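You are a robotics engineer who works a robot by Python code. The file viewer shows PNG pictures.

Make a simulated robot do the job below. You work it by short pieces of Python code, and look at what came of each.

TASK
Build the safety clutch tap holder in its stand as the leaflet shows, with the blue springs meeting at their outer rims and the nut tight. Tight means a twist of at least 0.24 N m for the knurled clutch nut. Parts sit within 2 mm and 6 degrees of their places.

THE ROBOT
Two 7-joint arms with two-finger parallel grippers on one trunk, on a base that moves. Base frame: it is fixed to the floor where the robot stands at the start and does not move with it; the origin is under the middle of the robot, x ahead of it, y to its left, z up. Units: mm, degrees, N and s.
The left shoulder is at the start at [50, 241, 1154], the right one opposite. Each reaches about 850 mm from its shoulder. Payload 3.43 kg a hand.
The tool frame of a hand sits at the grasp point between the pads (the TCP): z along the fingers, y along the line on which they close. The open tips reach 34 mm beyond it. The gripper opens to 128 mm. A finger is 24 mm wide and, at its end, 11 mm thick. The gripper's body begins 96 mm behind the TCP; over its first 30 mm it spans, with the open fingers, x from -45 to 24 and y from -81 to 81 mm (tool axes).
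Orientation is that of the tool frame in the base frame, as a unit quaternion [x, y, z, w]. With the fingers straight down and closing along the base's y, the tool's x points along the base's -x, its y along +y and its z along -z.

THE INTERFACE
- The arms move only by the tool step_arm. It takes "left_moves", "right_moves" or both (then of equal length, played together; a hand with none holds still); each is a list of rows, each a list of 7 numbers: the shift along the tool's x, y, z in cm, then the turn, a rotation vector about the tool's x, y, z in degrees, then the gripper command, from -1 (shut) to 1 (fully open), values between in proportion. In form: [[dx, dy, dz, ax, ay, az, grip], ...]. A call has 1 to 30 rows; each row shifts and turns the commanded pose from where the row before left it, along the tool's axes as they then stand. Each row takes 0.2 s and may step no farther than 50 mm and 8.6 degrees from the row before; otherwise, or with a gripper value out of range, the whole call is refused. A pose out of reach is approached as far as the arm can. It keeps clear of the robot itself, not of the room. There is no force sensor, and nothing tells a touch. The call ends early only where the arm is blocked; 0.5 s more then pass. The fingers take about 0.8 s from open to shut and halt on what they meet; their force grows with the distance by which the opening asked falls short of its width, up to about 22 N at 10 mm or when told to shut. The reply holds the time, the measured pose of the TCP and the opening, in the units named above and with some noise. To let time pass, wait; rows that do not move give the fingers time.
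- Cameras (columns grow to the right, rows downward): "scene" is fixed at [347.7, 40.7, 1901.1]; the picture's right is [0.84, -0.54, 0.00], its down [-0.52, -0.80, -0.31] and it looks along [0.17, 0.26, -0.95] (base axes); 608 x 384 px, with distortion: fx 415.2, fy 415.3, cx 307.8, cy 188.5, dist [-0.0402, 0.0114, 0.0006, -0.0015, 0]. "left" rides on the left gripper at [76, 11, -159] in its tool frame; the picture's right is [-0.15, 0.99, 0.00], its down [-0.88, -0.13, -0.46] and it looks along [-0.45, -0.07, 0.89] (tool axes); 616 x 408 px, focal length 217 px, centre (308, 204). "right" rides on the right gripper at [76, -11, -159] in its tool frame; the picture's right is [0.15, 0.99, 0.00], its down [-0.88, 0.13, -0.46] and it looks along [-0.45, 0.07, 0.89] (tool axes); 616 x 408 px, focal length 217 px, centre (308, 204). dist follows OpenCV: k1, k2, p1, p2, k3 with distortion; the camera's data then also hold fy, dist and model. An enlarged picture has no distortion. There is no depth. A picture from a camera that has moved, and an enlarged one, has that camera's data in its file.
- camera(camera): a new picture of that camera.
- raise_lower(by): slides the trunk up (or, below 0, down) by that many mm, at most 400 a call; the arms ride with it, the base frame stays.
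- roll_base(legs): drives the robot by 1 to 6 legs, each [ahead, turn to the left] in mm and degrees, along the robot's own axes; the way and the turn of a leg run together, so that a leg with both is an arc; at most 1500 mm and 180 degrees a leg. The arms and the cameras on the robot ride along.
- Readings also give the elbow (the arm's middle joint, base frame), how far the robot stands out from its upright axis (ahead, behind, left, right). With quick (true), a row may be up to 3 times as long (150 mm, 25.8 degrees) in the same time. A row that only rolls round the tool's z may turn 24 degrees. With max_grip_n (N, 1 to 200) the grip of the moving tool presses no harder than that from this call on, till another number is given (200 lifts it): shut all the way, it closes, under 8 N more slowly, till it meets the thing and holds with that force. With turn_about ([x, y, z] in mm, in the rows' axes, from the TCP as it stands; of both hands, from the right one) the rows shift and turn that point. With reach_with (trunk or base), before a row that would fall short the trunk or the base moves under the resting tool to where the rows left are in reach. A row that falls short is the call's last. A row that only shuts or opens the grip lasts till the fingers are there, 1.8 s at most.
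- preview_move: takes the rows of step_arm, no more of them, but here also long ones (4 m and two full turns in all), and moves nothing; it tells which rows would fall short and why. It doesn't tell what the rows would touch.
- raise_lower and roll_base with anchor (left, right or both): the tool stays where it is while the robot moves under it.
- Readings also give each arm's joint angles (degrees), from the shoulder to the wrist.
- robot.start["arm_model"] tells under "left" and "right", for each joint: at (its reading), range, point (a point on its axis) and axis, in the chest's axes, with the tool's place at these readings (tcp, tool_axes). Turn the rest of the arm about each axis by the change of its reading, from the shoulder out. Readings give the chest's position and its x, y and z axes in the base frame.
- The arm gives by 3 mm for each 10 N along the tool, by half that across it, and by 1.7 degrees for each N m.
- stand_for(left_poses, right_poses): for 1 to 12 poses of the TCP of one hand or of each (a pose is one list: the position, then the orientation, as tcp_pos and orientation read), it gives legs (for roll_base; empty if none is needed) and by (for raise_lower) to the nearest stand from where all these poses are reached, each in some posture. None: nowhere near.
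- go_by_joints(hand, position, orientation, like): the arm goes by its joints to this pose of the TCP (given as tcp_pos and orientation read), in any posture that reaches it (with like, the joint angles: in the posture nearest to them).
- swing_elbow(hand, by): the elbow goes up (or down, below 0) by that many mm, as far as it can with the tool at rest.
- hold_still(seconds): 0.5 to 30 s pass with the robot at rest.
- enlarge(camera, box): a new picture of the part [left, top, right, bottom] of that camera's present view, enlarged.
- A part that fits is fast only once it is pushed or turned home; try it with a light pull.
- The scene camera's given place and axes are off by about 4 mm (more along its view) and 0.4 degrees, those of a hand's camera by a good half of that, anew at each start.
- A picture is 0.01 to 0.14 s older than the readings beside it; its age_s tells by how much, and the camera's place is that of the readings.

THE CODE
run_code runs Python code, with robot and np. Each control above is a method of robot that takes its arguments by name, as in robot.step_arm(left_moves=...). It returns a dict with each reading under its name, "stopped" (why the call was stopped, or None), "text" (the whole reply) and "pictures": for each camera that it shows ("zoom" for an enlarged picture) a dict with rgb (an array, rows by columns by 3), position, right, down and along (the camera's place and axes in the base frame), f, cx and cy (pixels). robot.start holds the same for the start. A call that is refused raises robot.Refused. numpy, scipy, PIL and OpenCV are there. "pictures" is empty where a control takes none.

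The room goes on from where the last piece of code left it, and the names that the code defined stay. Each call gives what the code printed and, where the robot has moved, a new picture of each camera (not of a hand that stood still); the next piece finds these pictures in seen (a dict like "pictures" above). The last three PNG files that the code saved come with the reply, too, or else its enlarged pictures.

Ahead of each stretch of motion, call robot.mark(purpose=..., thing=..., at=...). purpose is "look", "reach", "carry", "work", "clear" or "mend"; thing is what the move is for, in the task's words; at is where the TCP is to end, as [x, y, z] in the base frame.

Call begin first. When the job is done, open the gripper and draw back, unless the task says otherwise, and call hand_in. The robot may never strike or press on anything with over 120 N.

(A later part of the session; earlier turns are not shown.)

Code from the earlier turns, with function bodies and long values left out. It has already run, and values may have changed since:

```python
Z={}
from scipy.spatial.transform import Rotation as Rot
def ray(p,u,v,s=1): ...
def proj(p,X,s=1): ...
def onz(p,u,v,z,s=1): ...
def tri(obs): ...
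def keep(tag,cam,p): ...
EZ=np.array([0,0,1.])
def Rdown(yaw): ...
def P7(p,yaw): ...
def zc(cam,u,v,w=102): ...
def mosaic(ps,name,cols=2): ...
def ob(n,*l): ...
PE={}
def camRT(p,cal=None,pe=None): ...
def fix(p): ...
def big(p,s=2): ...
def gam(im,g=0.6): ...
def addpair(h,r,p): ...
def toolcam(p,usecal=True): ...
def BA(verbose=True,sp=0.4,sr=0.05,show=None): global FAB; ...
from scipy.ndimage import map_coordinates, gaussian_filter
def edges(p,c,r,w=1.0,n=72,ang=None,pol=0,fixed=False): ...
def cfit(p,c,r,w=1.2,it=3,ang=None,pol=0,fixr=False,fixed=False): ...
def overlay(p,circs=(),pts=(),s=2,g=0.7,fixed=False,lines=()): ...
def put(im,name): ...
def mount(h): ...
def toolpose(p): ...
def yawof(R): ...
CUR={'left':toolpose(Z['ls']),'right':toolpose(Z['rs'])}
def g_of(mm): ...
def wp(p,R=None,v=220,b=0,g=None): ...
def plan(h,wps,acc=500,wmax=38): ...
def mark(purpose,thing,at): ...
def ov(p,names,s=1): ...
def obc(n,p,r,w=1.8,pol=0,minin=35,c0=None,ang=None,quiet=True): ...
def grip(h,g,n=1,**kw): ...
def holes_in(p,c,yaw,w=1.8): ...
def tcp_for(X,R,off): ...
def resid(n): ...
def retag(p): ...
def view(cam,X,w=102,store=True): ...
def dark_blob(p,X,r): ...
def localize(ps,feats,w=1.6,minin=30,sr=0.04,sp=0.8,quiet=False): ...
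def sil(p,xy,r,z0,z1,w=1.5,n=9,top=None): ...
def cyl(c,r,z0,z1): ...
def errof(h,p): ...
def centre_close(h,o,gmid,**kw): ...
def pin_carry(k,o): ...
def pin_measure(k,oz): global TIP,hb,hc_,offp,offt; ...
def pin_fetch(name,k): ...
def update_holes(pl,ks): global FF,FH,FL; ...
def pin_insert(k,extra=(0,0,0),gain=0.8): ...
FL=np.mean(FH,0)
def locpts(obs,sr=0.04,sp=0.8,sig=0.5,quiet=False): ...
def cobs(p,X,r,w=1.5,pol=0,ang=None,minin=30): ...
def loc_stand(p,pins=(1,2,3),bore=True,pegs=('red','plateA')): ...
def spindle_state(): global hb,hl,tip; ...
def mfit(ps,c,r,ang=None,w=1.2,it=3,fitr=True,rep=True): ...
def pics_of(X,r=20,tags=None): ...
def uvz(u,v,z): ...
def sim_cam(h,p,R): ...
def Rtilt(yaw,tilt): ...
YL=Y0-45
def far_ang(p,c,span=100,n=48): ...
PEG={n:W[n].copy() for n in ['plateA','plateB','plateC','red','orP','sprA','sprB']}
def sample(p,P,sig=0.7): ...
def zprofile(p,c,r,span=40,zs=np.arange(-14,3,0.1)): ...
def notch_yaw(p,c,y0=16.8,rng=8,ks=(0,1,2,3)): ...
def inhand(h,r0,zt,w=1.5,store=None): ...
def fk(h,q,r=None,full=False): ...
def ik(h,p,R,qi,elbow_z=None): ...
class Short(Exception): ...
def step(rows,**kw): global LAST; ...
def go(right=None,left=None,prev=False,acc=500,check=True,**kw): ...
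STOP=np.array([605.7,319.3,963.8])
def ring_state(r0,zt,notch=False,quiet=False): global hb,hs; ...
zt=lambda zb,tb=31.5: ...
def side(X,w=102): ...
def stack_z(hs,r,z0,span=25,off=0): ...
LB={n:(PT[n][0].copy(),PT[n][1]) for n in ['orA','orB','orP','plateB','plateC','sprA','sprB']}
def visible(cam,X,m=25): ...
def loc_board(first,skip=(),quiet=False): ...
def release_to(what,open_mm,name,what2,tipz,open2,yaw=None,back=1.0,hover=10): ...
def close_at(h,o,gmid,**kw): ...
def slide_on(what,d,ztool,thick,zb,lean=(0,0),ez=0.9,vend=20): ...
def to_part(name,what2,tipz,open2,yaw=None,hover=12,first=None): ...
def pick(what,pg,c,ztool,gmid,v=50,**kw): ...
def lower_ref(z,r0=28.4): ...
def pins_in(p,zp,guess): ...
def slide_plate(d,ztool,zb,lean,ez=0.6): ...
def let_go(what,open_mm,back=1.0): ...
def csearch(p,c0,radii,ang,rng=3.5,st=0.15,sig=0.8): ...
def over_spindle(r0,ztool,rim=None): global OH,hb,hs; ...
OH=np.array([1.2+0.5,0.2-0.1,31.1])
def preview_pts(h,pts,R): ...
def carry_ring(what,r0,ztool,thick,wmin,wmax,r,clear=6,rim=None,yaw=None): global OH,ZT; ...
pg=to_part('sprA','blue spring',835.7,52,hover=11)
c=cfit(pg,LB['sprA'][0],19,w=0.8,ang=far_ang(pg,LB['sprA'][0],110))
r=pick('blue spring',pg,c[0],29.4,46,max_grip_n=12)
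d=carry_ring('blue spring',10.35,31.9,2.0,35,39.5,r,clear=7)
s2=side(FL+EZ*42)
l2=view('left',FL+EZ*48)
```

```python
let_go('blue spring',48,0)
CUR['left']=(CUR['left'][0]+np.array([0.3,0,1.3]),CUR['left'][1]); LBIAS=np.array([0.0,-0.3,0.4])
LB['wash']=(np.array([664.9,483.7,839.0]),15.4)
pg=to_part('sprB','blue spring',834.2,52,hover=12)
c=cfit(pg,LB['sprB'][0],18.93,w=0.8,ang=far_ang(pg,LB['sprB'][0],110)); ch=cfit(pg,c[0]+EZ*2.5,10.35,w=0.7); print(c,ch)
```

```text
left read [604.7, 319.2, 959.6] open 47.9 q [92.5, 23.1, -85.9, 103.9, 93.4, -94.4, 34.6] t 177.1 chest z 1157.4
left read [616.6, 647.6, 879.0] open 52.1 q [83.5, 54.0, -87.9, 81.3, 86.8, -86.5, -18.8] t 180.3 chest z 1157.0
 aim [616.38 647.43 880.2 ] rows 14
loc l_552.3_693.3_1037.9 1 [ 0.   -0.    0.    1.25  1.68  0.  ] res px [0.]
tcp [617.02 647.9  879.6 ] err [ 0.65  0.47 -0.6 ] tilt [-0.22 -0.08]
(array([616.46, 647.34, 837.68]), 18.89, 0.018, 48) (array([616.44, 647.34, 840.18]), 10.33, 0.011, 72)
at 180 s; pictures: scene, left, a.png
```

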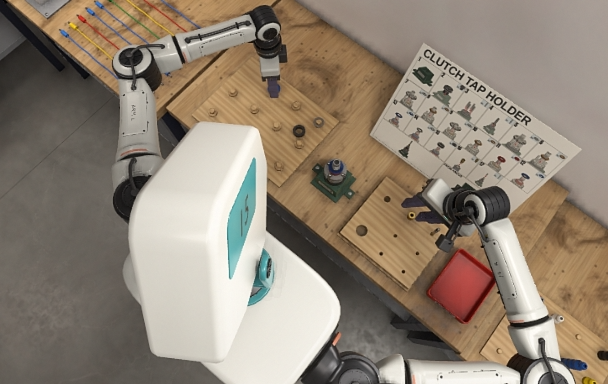

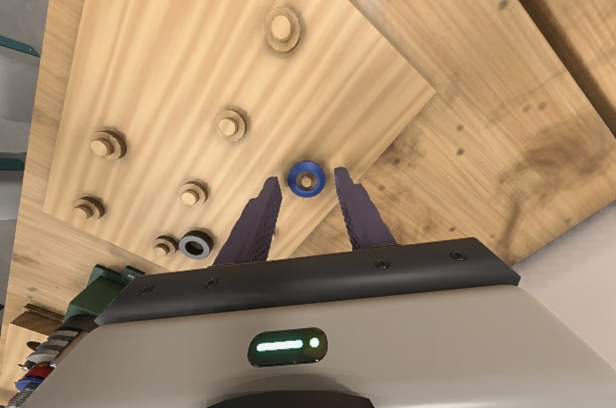

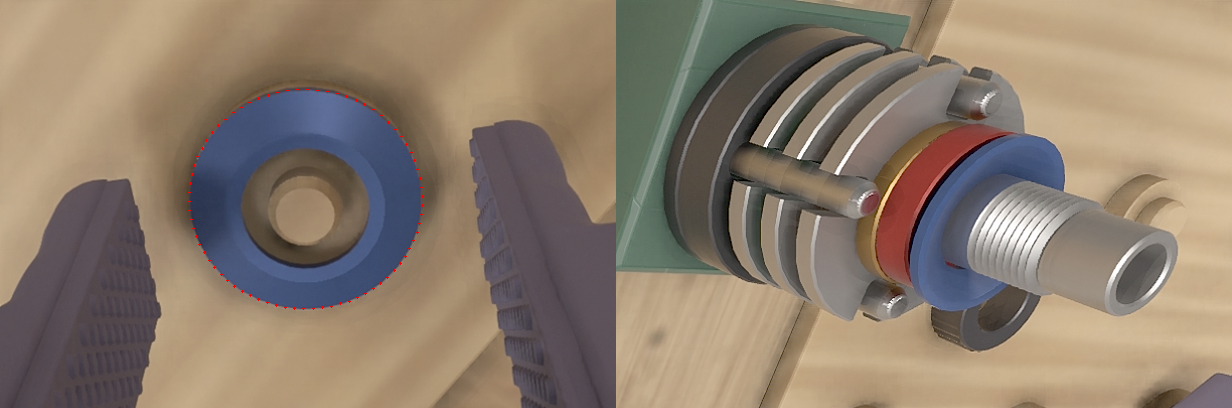

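```python
r=pick('blue spring',pg,c[0],29.8,46,max_grip_n=11); del LB['sprB']
d=carry_ring('blue spring',10.35,27.7,4.5,35,39.5,r,clear=7)
```

```text
left read [615.3, 647.5, 867.7] open 46.7 q [82.3, 54.1, -88.1, 81.5, 86.3, -85.2, -18.7] t 181.5 chest z 1157.0
 aim [615.87 646.89 868.09] rows 2
left read [617.1, 646.3, 868.6] open 36.8 q [82.3, 53.9, -88.1, 81.3, 86.2, -85.2, -18.7] t 182.9 chest z 1157.0
in hand [ 0.07  0.01 28.97] 10.28 10.35 0.019 72
left read [605.6, 318.7, 1003.1] open 36.8 q [96.3, 22.5, -83.0, 102.3, 97.9, -97.9, 34.5] t 185.9 chest z 1160.9
 aim [ 605.76  319.56 1003.87] rows 13
ring in tool [ 0.07  0.01 28.97] | ring-spindle [ 0.29 -0.28 10.45] quality 1.91 | tilt [-0.22 -0.12]
at 186 s; pictures: scene, left, a.png
```

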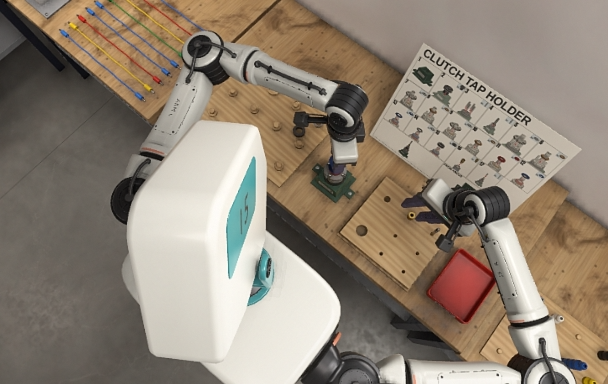

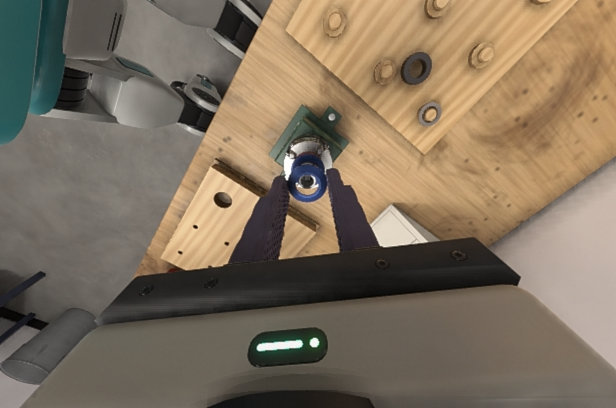

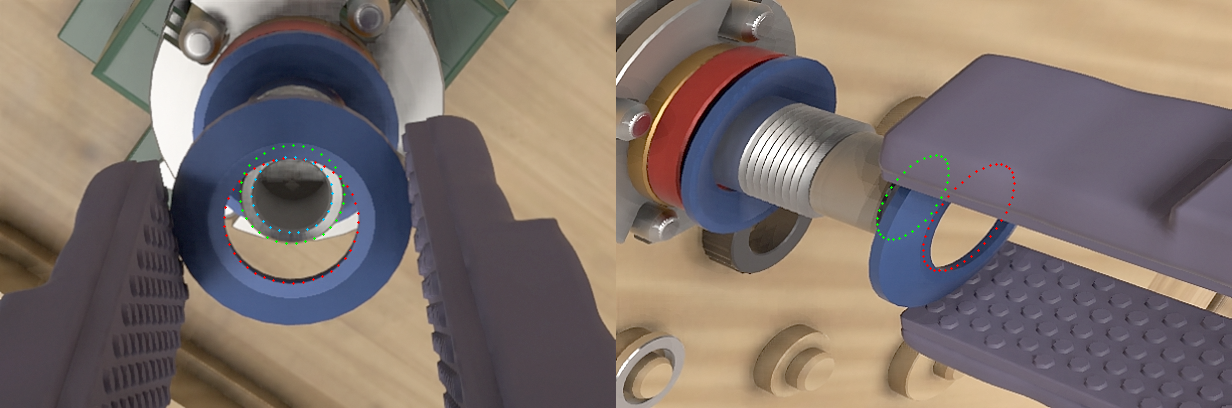

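```python
slide_on('blue spring',d,ZT,4.5,932.3,lean=(0.0,0.0),ez=-0.3,vend=12)
s2=side(FL+EZ*42); l2=view('left',FL+EZ*48)
mosaic([gam(l2['rgb']),overlay(s2,[(FL+EZ*46.5,19),(FL+EZ*51,12)],s=1)],'b.png'); zs=stack_z(s2,19,931,12,off=35); print(zs)
tp,tR=toolpose(l2); print(tR.inv().apply(cfit(l2,tp+tR.apply(OH+[0,0,2.5]),18.93,w=0.8,ang=far_ang(l2,tp,120),fixr=True)[0]-tp),OH)
```

```text
left read [605.5, 320.0, 966.2] open 36.8 q [92.6, 23.0, -85.4, 103.5, 93.8, -94.9, 34.6] t 188.1 chest z 1160.9
 aim [605.52 319.8  966.07] rows 10
[(928.8, 8.7), (929.5, 17.6), (931.5, 10.6), (933.2, 18.1), (935.2, 4.6)]
[-0.1  -0.12 31.47] [ 0.07  0.01 28.97]
at 188 s; pictures: scene, left, b.png
```

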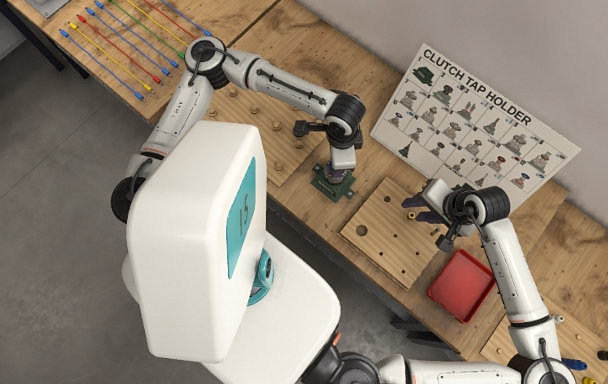

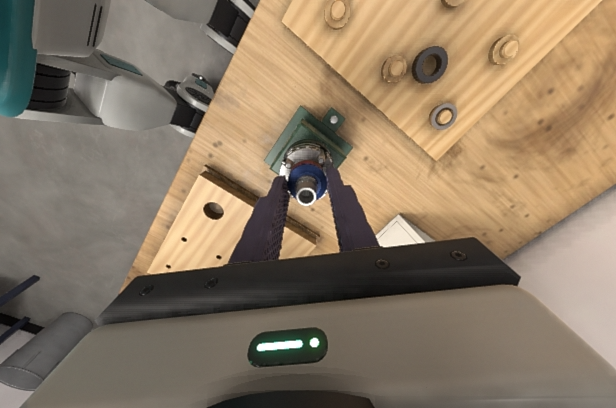

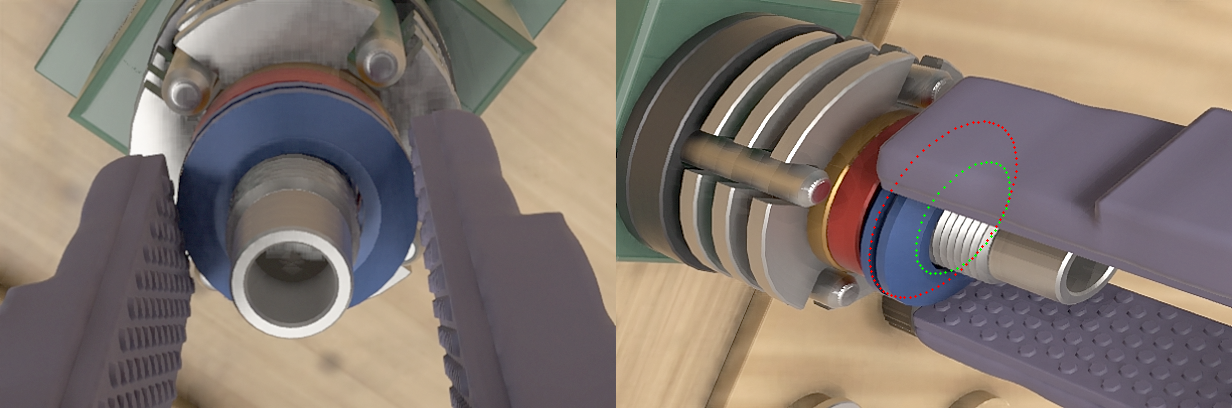

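```python
let_go('blue spring',48,0)
pg=to_part('wash','washer',834.5,46,hover=12)
X=LB['wash'][0]
s2=side(FL+EZ*45); print(stack_z(s2,19,931,12,off=35)); sw=side(X)
for r0 in (14.5,10.9): print(cfit(pg,X,r0,w=1.0,ang=far_ang(pg,X,120)))
mosaic([gam(pg['rgb']),gam(s2['rgb']),gam(sw['rgb'])],'a.png')
```

```text
left read [605.5, 319.9, 966.2] open 47.7 q [92.6, 23.0, -85.4, 103.6, 93.8, -94.9, 34.7] t 188.8 chest z 1160.8
left read [664.2, 481.6, 879.9] open 45.7 q [84.6, 36.2, -88.4, 86.8, 85.9, -88.0, 4.2] t 191.5 chest z 1151.8
 aim [664.9 483.7 880.5] rows 11
loc l_600.3_528.3_1038.1 1 [ 0.01 -0.    0.    1.5   2.3  -0.34] res px [0.1]
tcp [665.67 482.76 879.85] err [ 0.77 -0.94 -0.65] tilt [ 0.1  -0.48]
[(929.5, 14.1), (933.5, 6.9)]
(array([665.5 , 484.15, 839.  ]), 14.34, 0.12, 26)
(array([665.55, 484.86, 839.  ]), 10.8, 0.01, 48)
at 191 s; pictures: scene, left, a.png
```

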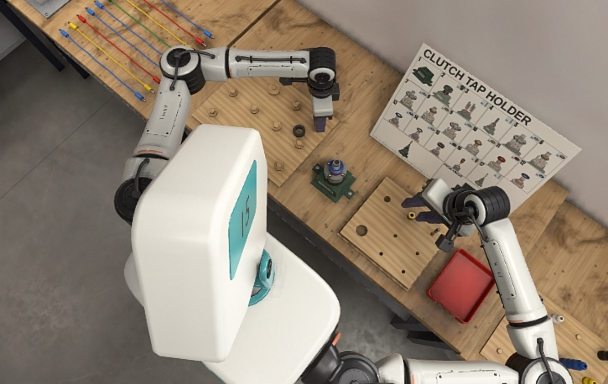

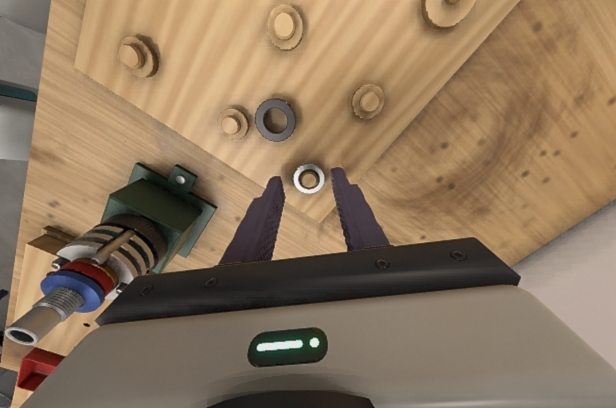

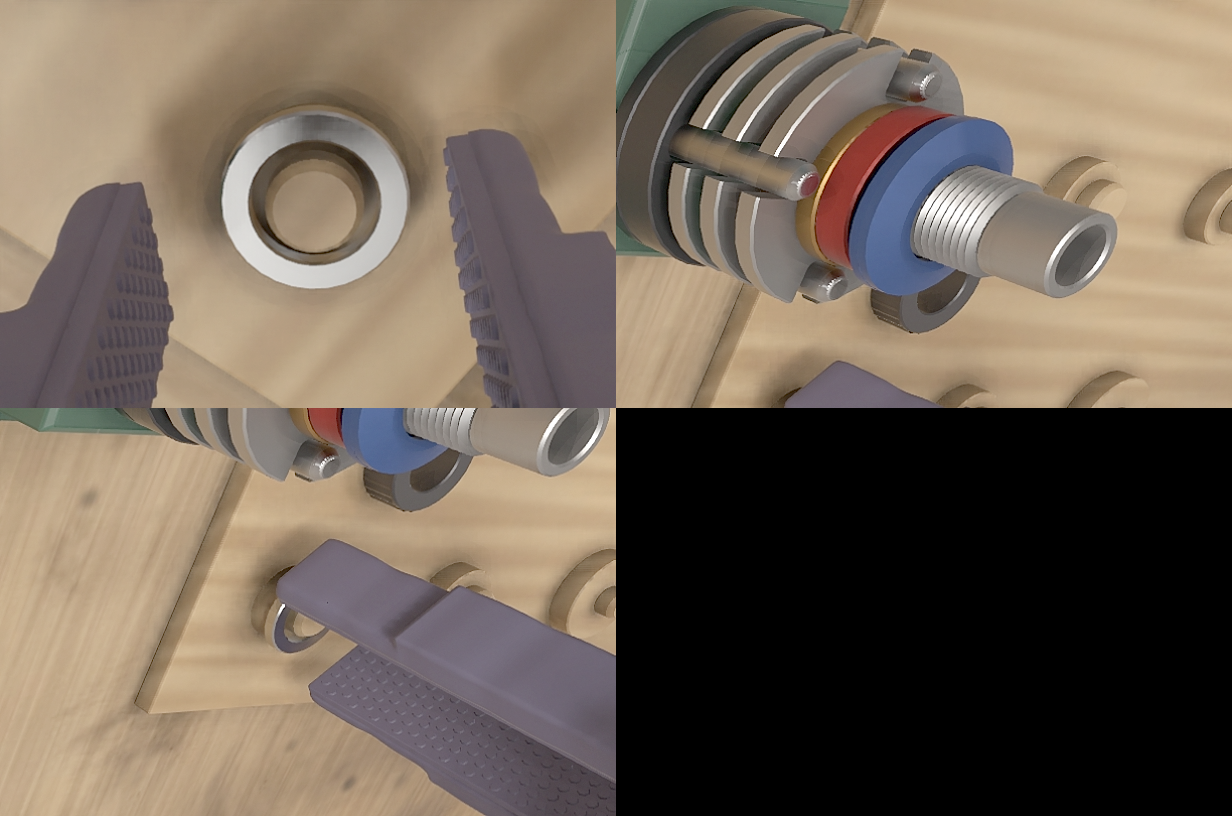

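```python
Z['thr']=view('left',np.r_[FL[:2],940],120); Z['nt2']=view('left',LB['nut'][0]); put(gam(big(Z['thr'])),'b.png')
ch=cfit(pg,[665.55,484.86,839.],10.8,w=0.5); print(ch,cfit(pg,ch[0],15.3,w=0.7,ang=far_ang(pg,X,110)),zprofile(pg,ch[0],15.5))
r=pick('washer',pg,ch[0],29.9,40,max_grip_n=14); del LB['wash']
d=carry_ring('washer',10.82,30.4,3,28,33,r,clear=7)
```

```text
(array([665.54, 484.86, 839.  ]), 10.81, 0.01, 72) (array([665.54, 484.85, 839.  ]), 14.95, 0.022, 48) [(-3.3, 2.2), (-0.3, 3.4), (1.9, 3.2)]
left read [664.6, 485.8, 869.3] open 40.8 q [83.5, 36.5, -88.7, 86.6, 85.1, -86.9, 3.8] t 192.6 chest z 1151.8
 aim [664.74 485.95 869.55] rows 2
left read [664.6, 485.9, 869.3] open 29.8 q [83.5, 36.5, -88.7, 86.6, 85.0, -86.9, 3.8] t 194.3 chest z 1151.8
in hand [-1.39  0.02 30.4 ] 10.82 10.82 0.012 72
left read [603.4, 318.7, 1003.1] open 29.8 q [96.1, 22.4, -81.9, 102.3, 97.9, -99.0, 34.5] t 196.9 chest z 1156.1
 aim [ 604.46  320.24 1003.8 ] rows 11
ring in tool [-1.39  0.02 30.4 ] | ring-spindle [ 0.54 -0.05  9.39] quality 1.91 | tilt [-0.36  0.17]
at 197 s; pictures: scene, left, b.png, a.png
```

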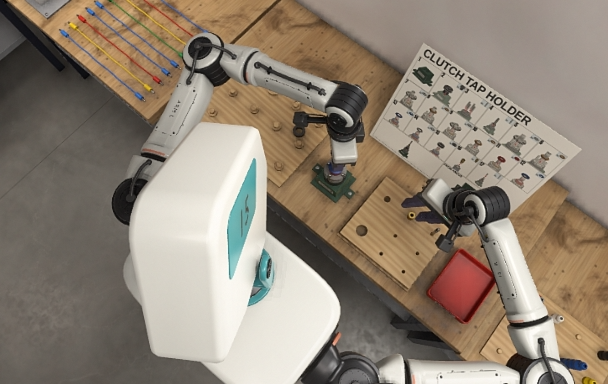

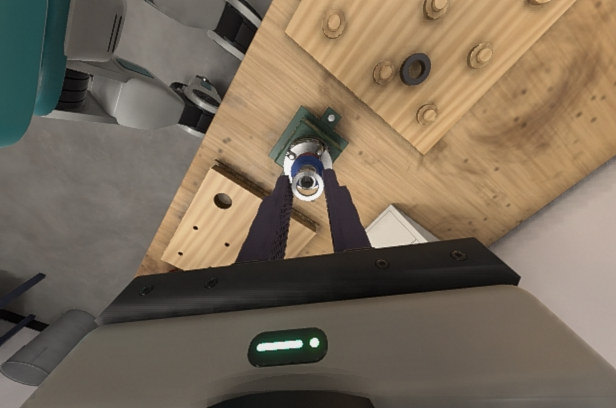

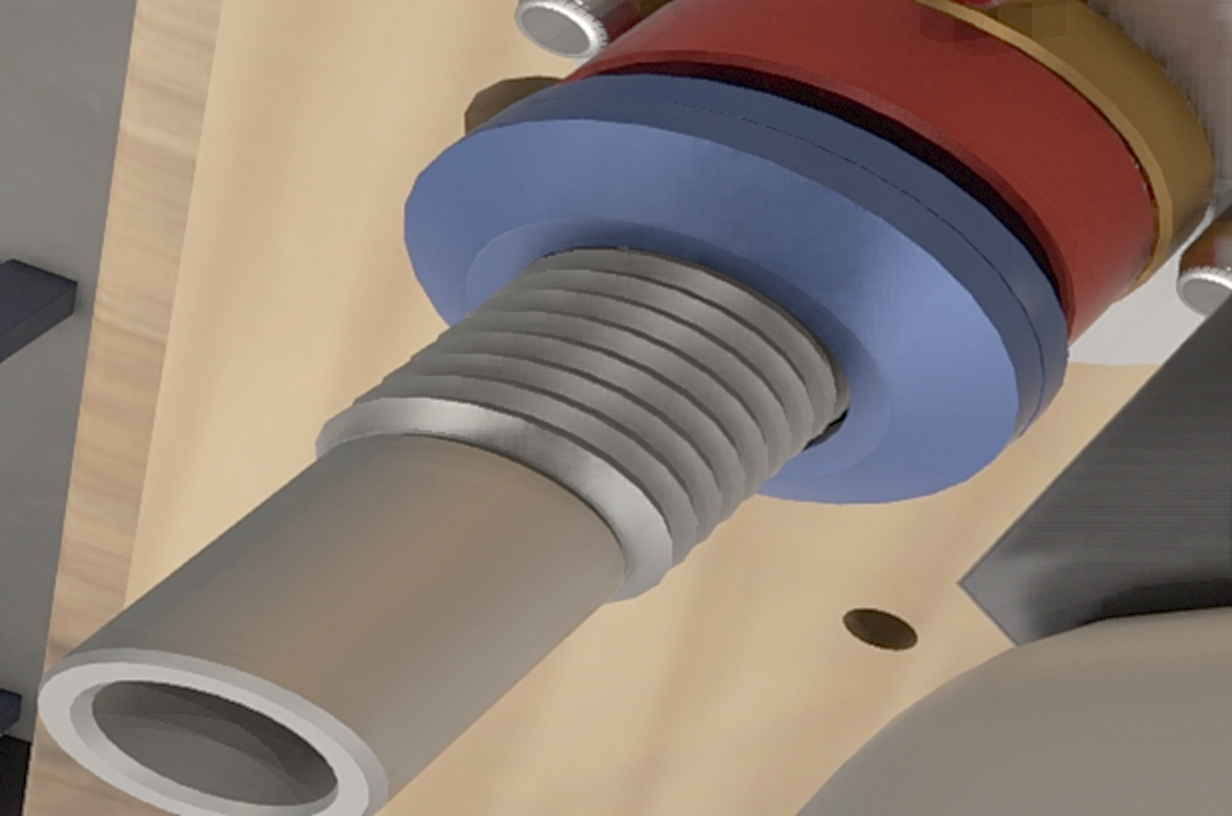

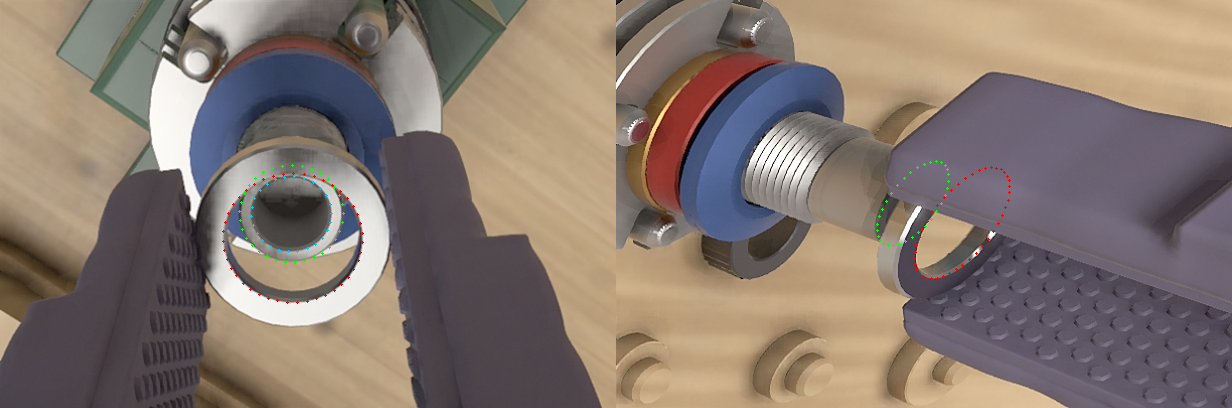

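```python
slide_on('washer',d,ZT,3,936.7,lean=(0.0,0.0),ez=-0.5,vend=12)
s2=side(FL+EZ*48); print(stack_z(s2,15.3,937,12,off=35))
nn=side(LB['nut'][0]); ns=view('scene',LB['nut'][0],96); print('nut',cfit(ns,LB['nut'][0],10.4,w=1.5),LB['nut'])
l2=view('left',FL+EZ*52); tp,tR=toolpose(l2); o2=tR.inv().apply(cfit(l2,tp+tR.apply(OH),14.95,w=0.8,ang=far_ang(l2,tp,60)+180,fixr=True)[0]-tp); print(o2,OH)
mosaic([gam(l2['rgb']),overlay(s2,[(FL+EZ*54,15)],s=1),gam(ns['rgb'])],'b.png')
```

```text
left read [603.7, 320.5, 969.4] open 29.8 q [92.7, 23.1, -84.0, 103.8, 94.2, -96.3, 34.7] t 199.1 chest z 1156.1
 aim [604.01 320.28 970.6 ] rows 9
[(930.2, 4.8), (936.3, 18.1), (939.3, 9.1), (940.2, 24.4)]
nut (array([604.96, 492.29, 838.3 ]), 10.81, 0.261, 19) (array([605.14, 493.18, 838.3 ]), 10.5)
[-0.72  0.2  30.4 ] [-1.39  0.02 30.4 ]
at 199 s; pictures: scene, left, b.png
```

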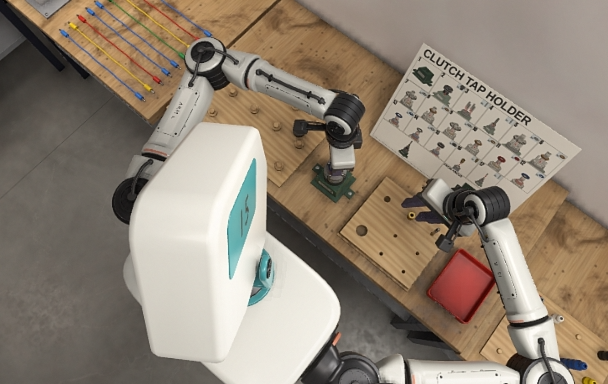

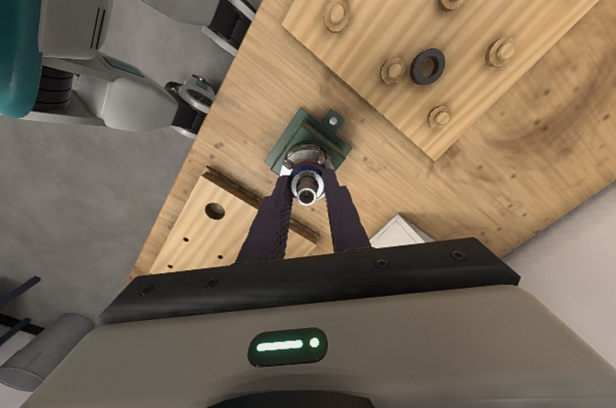

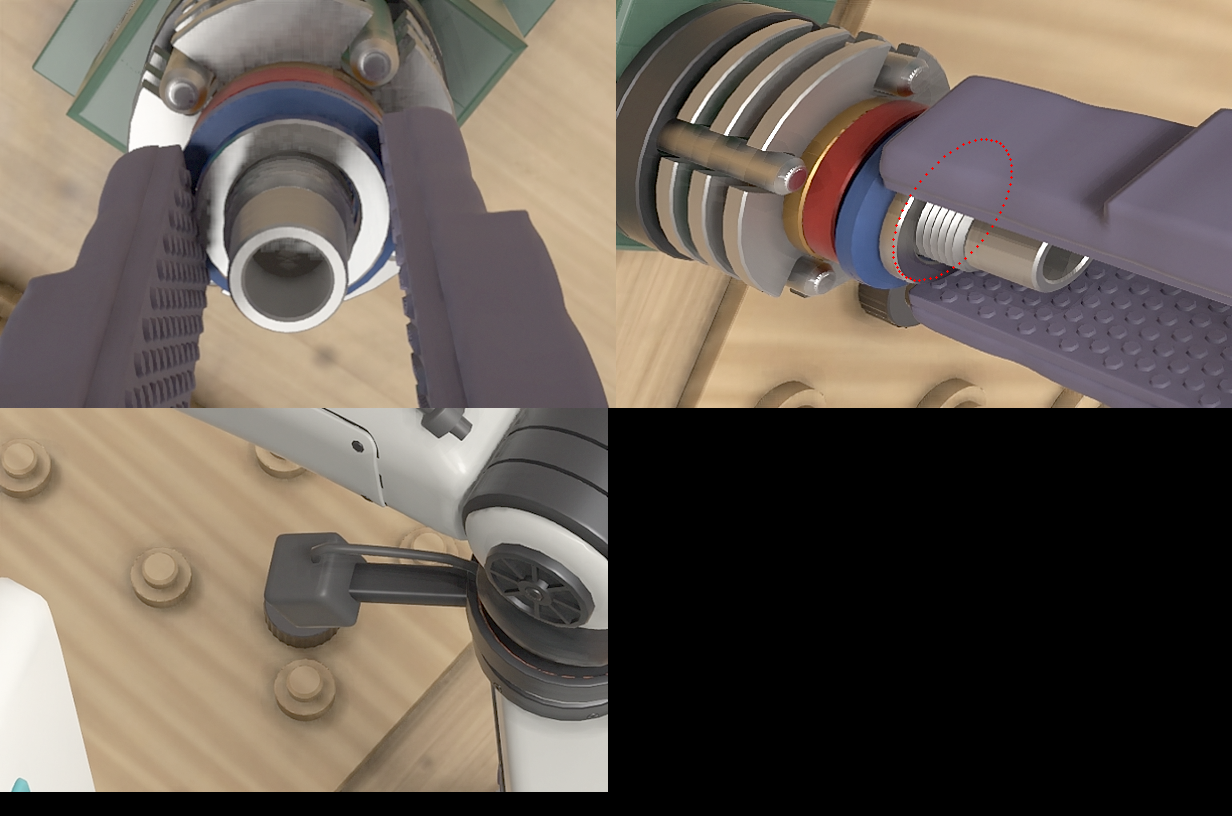

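```python
let_go('washer',42,0)
p0,R=CUR['left']; YN=62.; t=np.r_[LB['nut'][0][:2],847+34]; dd=t-p0; dd[2]=0; dd/=np.linalg.norm(dd)
mark('reach','knurled clutch nut',t)
go(left=[wp(np.r_[p0[:2],1018],YL+15,v=150,b=14),wp(np.r_[p0[:2],1018]+dd*55,YL+30,v=200,b=40),wp(t+EZ*50,YN-10,v=200,b=45,g=g_of(52)),wp(t,YN,v=110)])
pg=view('left',LB['nut'][0]); X=LB['nut'][0]
c,q_=csearch(pg,X+[-1,-1.5,0],[10.45,17.6],np.arange(0,360,6),rng=4); print(c-X,q_)
ch=cfit(pg,c,10.45,w=0.6); co=cfit(pg,c,17.5,w=0.9,ang=far_ang(pg,X,110)); print(ch,co)
tp,tR=toolpose(pg); print(tp,tR.inv().apply(ch[0]-tp))
s2=side(FL+EZ*50); print(stack_z(s2,15.3,937,12,off=35),stack_z(s2,10,945,10))
mosaic([overlay(pg,[(ch[0],ch[1]),(co[0],co[1])],s=1),gam(s2['rgb'])],'a.png')
```

```text
left read [603.7, 320.5, 969.4] open 41.8 q [92.7, 23.1, -84.0, 103.8, 94.2, -96.3, 34.7] t 199.8 chest z 1156.1
left read [605.9, 494.2, 881.2] open 51.6 q [85.4, 46.5, -90.5, 101.7, 86.2, -87.2, 99.3] t 203.2 chest z 1153.3
 aim [605.14 493.18 881.  ] rows 15
[-0.8   1.25  0.  ] 2.52
(array([604.69, 494.26, 838.3 ]), 10.73, 0.086, 51) (array([604.23, 494.09, 838.3 ]), 17.87, 0.108, 37)
[604.91 495.07 881.58] [ 0.72 -0.36 43.29]
[(930.7, 5.5), (936.2, 8.6), (936.8, 19.0), (939.9, 7.4), (940.8, 19.0)] [(936.4, 55.2), (937.4, 64.9), (940.0, 78.6), (941.0, 52.4), (941.4, 55.9), (942.6, 54.9), (943.0, 56.3), (944.2, 54.9), (944.6, 56.4), (945.8, 55.5), (946.2, 56.1), (947.4, 61.3), (947.8, 52.2), (949.7, 61.4), (950.1, 15.6)]
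at 203 s; pictures: scene, left, a.png
```

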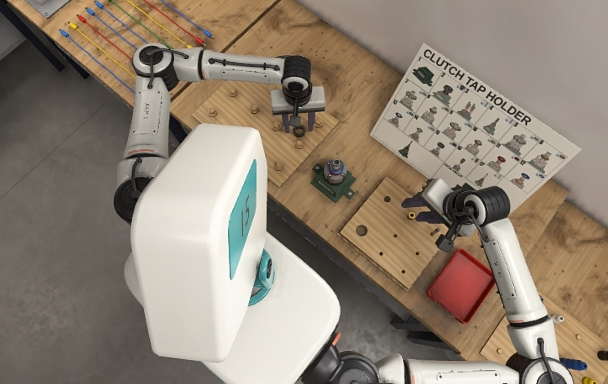

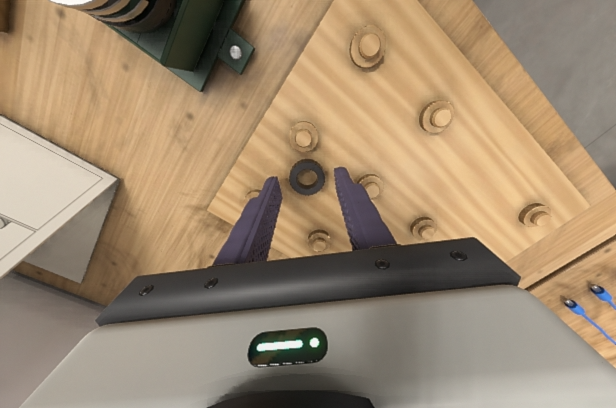

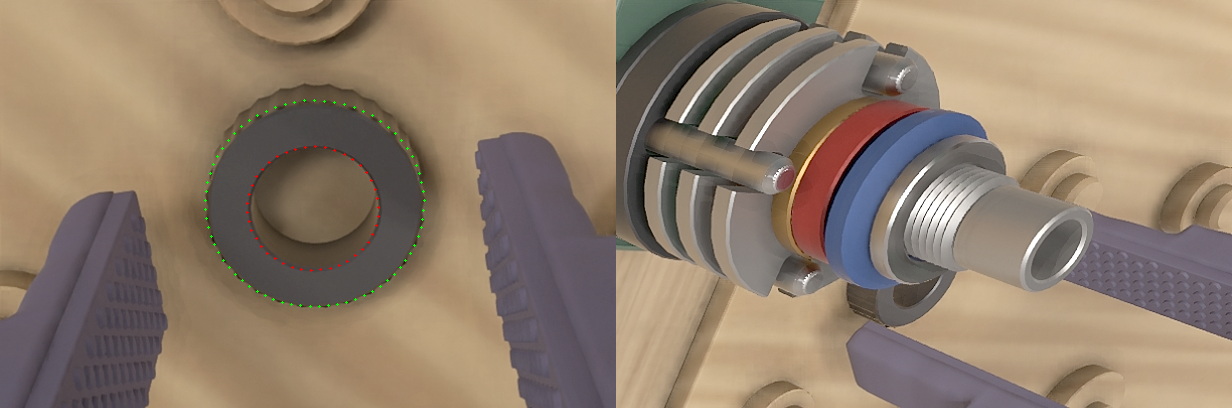

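```python
PE[pg['tag']]=np.r_[0,0,0,(X-ch[0])[:2],0]; o_=[]
for n in ['plateA','red','sprA','plateC']:
    p=view('left',PEG[n]); c,q_=csearch(p,PEG[n],[7.0],np.arange(0,360,6),rng=1.8,st=0.1); print(n,c-PEG[n],q_)
    if q_>1.25: o_.append((p,PEG[n],*proj(fix(p),c)))
locpts(o_,sp=2,sr=0.06,sig=1.0)
tp,tR=toolpose(pg); c,q_=csearch(pg,X,[10.8],np.arange(0,360,5),rng=1.5,st=0.05); ch=cfit(pg,c,10.8,w=0.35); co=cfit(pg,c,17.2,w=0.5)
print(tp,ch,co,tR.inv().apply(ch[0]-tp),tR.apply([0,0,100]))
put(overlay(pg,[(ch[0],ch[1]),(co[0],co[1])],s=4,g=0.5)[280:1300,750:1750],'a.png')
```

```text
plateA [-0.9  0.4  0. ] 1.74
red [-0.8 -0.5  0. ] 1.67
sprA [0.3 1.  0. ] 1.64
plateC [-0.9  1.8  0. ] 1.87
loc l_558.9_431.1_1040.0 4 [ 0.07  0.03  0.07  0.64 -0.72 -2.26] res px [0.4 0.7 2.7 1. ]
[605.38 494.59 879.37] (array([604.44, 493.37, 838.3 ]), 10.82, 0.014, 49) (array([604.4, 493.3, 838.3]), 17.44, 0.115, 52) [ 1.46  0.06 41.08] [  -0.5    0.1 -100. ]
at 203 s; pictures: a.png
```

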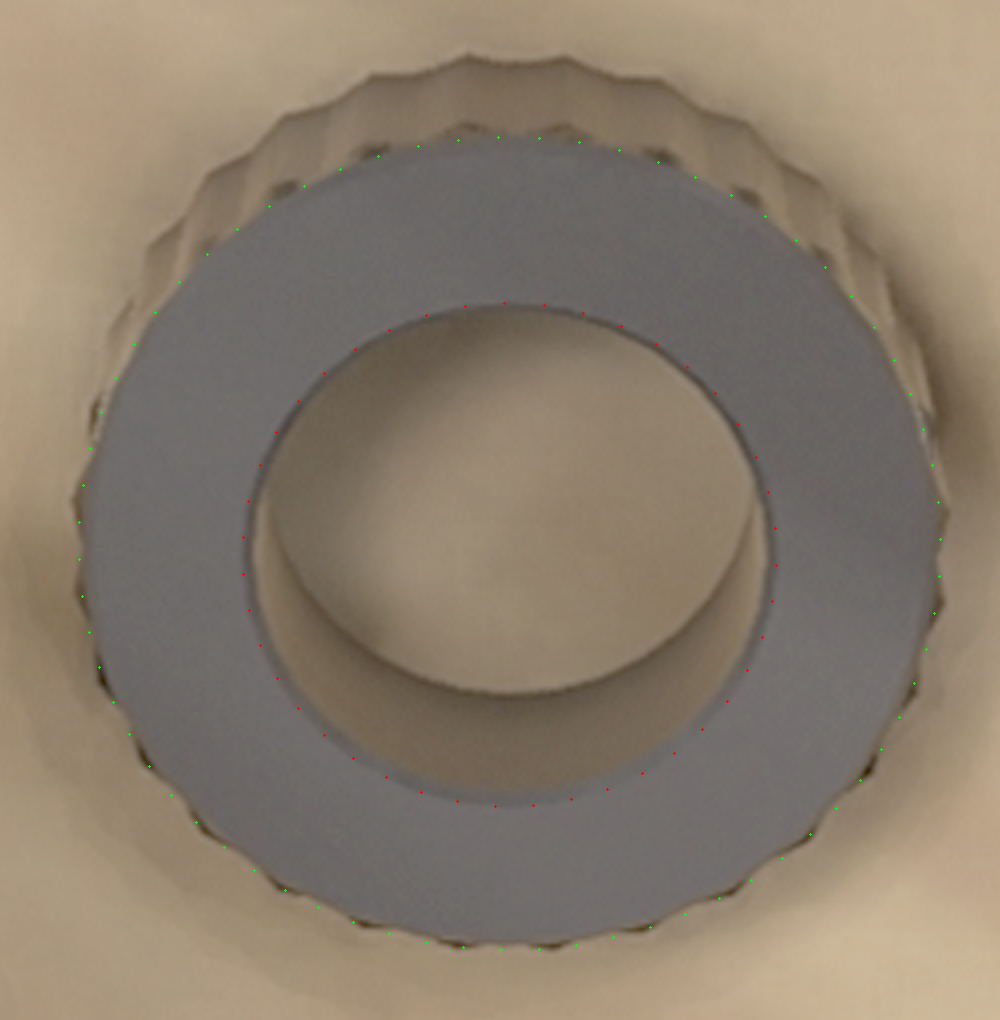

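```python
p,R=CUR['left']; t=p+(ch[0]-tR.apply([0,0,26.5])-tp)
mark('reach','knurled clutch nut',t); go(left=[wp(t,R,v=45,g=g_of(46))])
def nut_in_hand(z0):
    p=view('left',CUR['left'][0]-EZ*z0); tp,tR=toolpose(p); z=z0
    for it in range(2):
        c,q_=csearch(p,tp+tR.apply([0,0,z]),[10.82,17.2],np.arange(0,360,5),rng=2.0,st=0.08); c,rr,e,k=cfit(p,c,10.82,w=0.3)
        zn=z+(10.82/rr-1)*(z+158.5)
        if it==0 and abs(zn-z)<2.5: z=zn
    return p,tR.inv().apply(c-tp),rr,k
p_,o,rr,k=nut_in_hand(26.5); print(o,rr,k)
r=close_at('left',np.array([o[0],o[1],0]),42,max_grip_n=200) if np.hypot(*o[:2])>0.35 else grip('left',-1,max_grip_n=200)
p_,o,rr,k=nut_in_hand(o[2]); print(o,rr,k); OH=o.copy(); ZT=o[2]
if 33<r['left_opening']<38:
    YS=97.; p0,R0=CUR['left']; R=Rdown(YS); hov=np.r_[STOP[:2],STOP[2]+6+ZT+10]-R.apply([o[0],o[1],0])-LBIAS*[1,1,-1]
    dd=hov-p0; dd[2]=0; L_=np.linalg.norm(dd); dd/=L_
    mark('carry','knurled clutch nut',hov)
    go(left=[wp(p0+EZ*18,R0,v=60),wp(p0+EZ*50,R0,v=150,b=25),wp(np.r_[hov[:2],1028]-dd*100,YS-10,v=200,b=55),wp(hov+EZ*18,R,v=180,b=17),wp(hov,R,v=70)])
    d=over_spindle(10.82,ZT)
```

```text
left read [603.4, 492.8, 866.0] open 50.9 q [84.0, 46.6, -91.9, 101.9, 84.7, -84.6, 99.7] t 204.5 chest z 1155.9
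 aim [604.33 491.93 866.43] rows 3
[-0.71  0.1  26.5 ] 10.82 55
left read [603.2, 493.1, 866.0] open 33.9 q [84.0, 46.7, -91.9, 102.0, 84.7, -84.5, 99.6] t 205.7 chest z 1155.9
[-0.48  0.06 26.33] 10.82 51
left read [604.6, 317.9, 1004.6] open 33.8 q [100.4, 22.4, -85.3, 101.8, 101.1, -96.4, 159.5] t 208.3 chest z 1149.3
 aim [ 605.81  319.13 1006.53] rows 11
ring in tool [-0.48  0.06 26.33] | ring-spindle [ 0.08 -1.56 16.4 ] quality 1.72 | tilt [0.1  0.16]
at 208 s; pictures: scene, left, a.png
```

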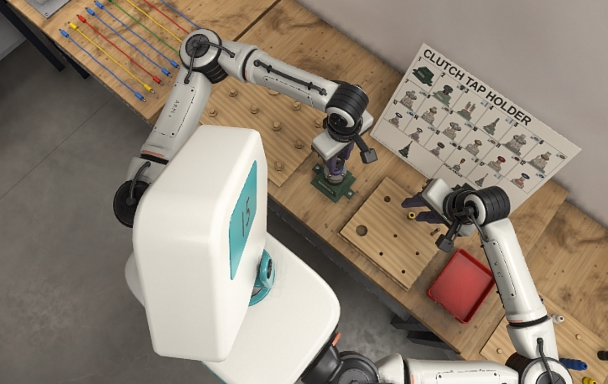

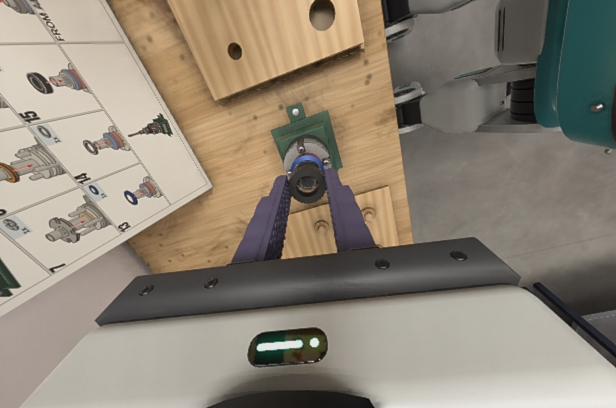

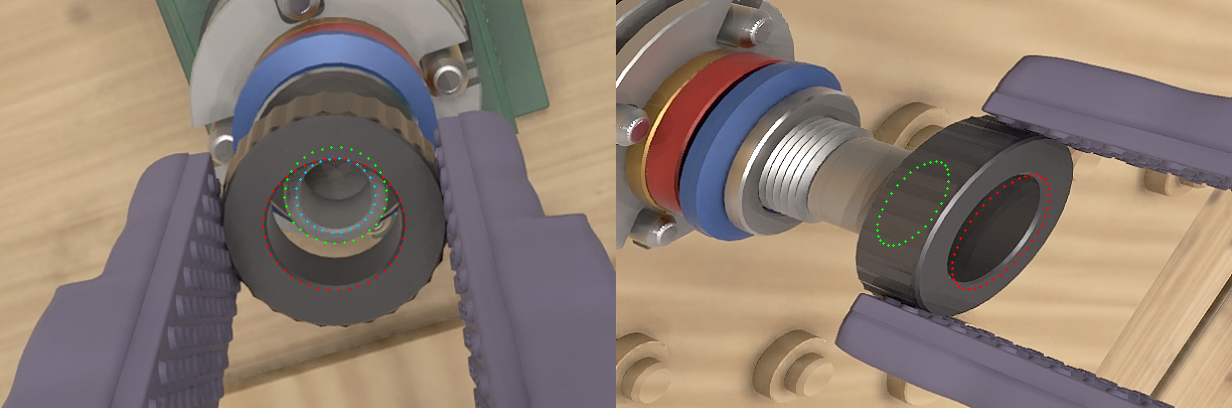

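```python
def nut_z(z0,show='a.png'):
    """height of the nut's top from the side view, taking it to be on the spindle's axis"""
    s=side(np.r_[STOP[:2],z0-3]); st=csearch(s,STOP,[8.4,6.5],np.arange(0,360,8),rng=1.5,st=0.1)[0] if z0<958 else STOP
    im=gaussian_filter(s['rgb'].astype(float),(0.8,0.8,0)); q=fix(s); A=np.radians(far_ang(s,STOP,70)+180); e=np.stack([np.cos(A),np.sin(A),0*A],-1); zs=np.arange(z0-5,z0+5,0.05)
    def smp(P):
        uv=proj(q,P)-0.5; return np.stack([map_coordinates(im[...,k],[uv[...,1],uv[...,0]],order=1) for k in range(3)],-1)
    C=np.r_[st[:2],0]+zs[:,None]*EZ; sc=sum(np.sqrt(np.linalg.norm(smp(C[:,None]+(r+.2)*e)-smp(C[:,None]+(r-.2)*e),axis=-1)).mean(1) for r in (10.8,17.2))
    z=zs[sc.argmax()]; return z,st,s
p,R=CUR['left']; q=p+np.array([-0.15,1.7,0]); zb=969.4
mark('carry','knurled clutch nut',q-EZ*22)
go(left=[wp(q-EZ*3,R,v=12,b=1.5),wp(q-EZ*16,R,v=30),wp(q-EZ*(zb-945.5),R,v=12)])
z,st,s=nut_z(957); print('nut top',z,st-STOP)
p_,o,rr,k=nut_in_hand(ZT); print(o,rr,k)
mosaic([gam(p_['rgb']),overlay(s,[(np.r_[st[:2],z],17.2),(np.r_[st[:2],z-10],18),(st,8.4)],s=1)],'a.png')
```

```text
left read [604.9, 320.1, 983.9] open 33.8 q [98.3, 22.9, -86.7, 102.8, 98.8, -94.7, 159.5] t 210.1 chest z 1149.4
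 aim [605.66 320.83 982.63] rows 8
nut top 959.4499999999932 [ 1.  -1.3  0. ]
[-0.62  0.02 26.84] 10.82 66
at 210 s; pictures: scene, left, a.png
```

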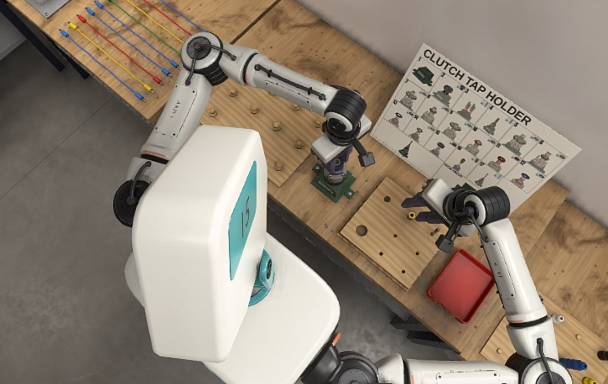

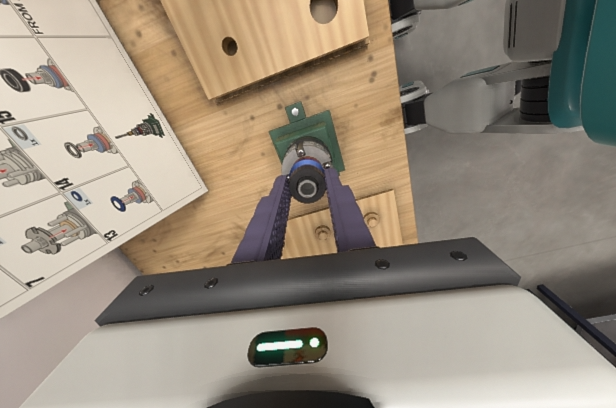

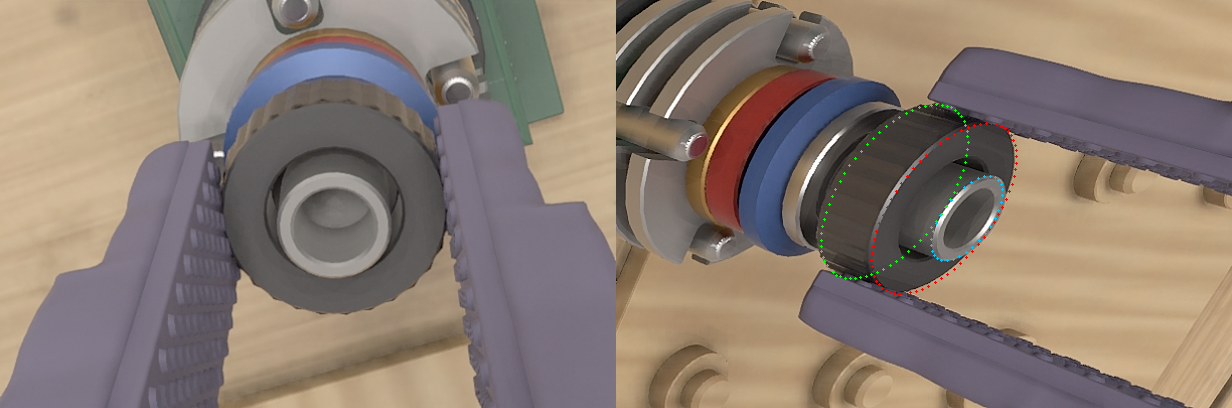

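```python
def roll_rows(total,g,mx=23.5):
    n=int(np.ceil((abs(total)+mx*0.9)/mx)); w=np.ones(n); w[0]=w[-1]=0.55; w=w/w.sum()*total
    return [[0,0,0,0,0,float(a),float(g)] for a in w]
def roll(total,g,dz=0,mx=23.5,**kw):
    rows=roll_rows(total,g,mx)
    t=robot.preview_move(left_moves=rows)['text']
    if t!='every row is in reach': print('PREVIEW',t); raise Short()
    r=step({'left':rows},**kw); p,R=CUR['left']; CUR['left']=(p,R*Rot.from_euler('z',total,degrees=True)); return r
def gap(z0):
    """spindle top minus nut top, from the side view"""
    s=side(np.r_[STOP[:2],955]); st=csearch(s,STOP,[8.4,6.5],np.arange(0,360,8),rng=2.5,st=0.1)[0]
    im=gaussian_filter(s['rgb'].astype(float),(0.8,0.8,0)); q=fix(s); A=np.radians(far_ang(s,STOP,60)+180); e=np.stack([np.cos(A),np.sin(A),0*A],-1); zs=np.arange(z0-4,z0+2,0.05)
    def smp(P):
        uv=proj(q,P)-0.5; return np.stack([map_coordinates(im[...,k],[uv[...,1],uv[...,0]],order=1) for k in range(3)],-1)
    C=np.r_[st[:2],0]+zs[:,None]*EZ; sc=sum(np.sqrt(np.linalg.norm(smp(C[:,None]+(r+.2)*e)-smp(C[:,None]+(r-.2)*e),axis=-1)).mean(1) for r in (10.8,17.2))
    z=zs[sc.argmax()]; return round(float(z),2),st,s
def top_in_tool(z0=21):
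    """the spindle's top in the left tool frame (depth from its size)"""
    p=view('left',CUR['left'][0]-EZ*22); tp,tR=toolpose(p); c,_=csearch(p,tp+tR.apply([0,0,z0]),[8.4,6.5],np.arange(0,360,6),rng=2.5,st=0.1); c,rr,e,k=cfit(p,c,6.52,w=0.3)
    return tR.inv().apply(c-tp),rr,k
print('before',top_in_tool(22.2))
mark('work','knurled clutch nut',CUR['left'][0])
r=roll(324,-1)
z,st,s=gap(959); p_,o,rr,k=nut_in_hand(ZT); print('nut top',z,st-STOP,'in hand',o,rr,k,top_in_tool(21))
mosaic([gam(p_['rgb']),overlay(s,[(np.r_[st[:2],z],17.2),(st,8.4)],s=1)],'a.png')
```

```text
before (array([-0.97, -0.05, 22.2 ]), 6.57, 72)
left read [605.3, 319.4, 982.8] open 33.8 q [90.2, 21.9, -77.4, 102.9, 93.0, -102.3, -163.7] t 213.5 chest z 1149.2
nut top 958.15 [ 0.6 -0.8  0. ] in hand [-0.54  0.03 26.5 ] 10.82 54 (array([-1.06, -0.09, 21.  ]), 6.57, 64)
at 213 s; pictures: scene, left, a.png
```

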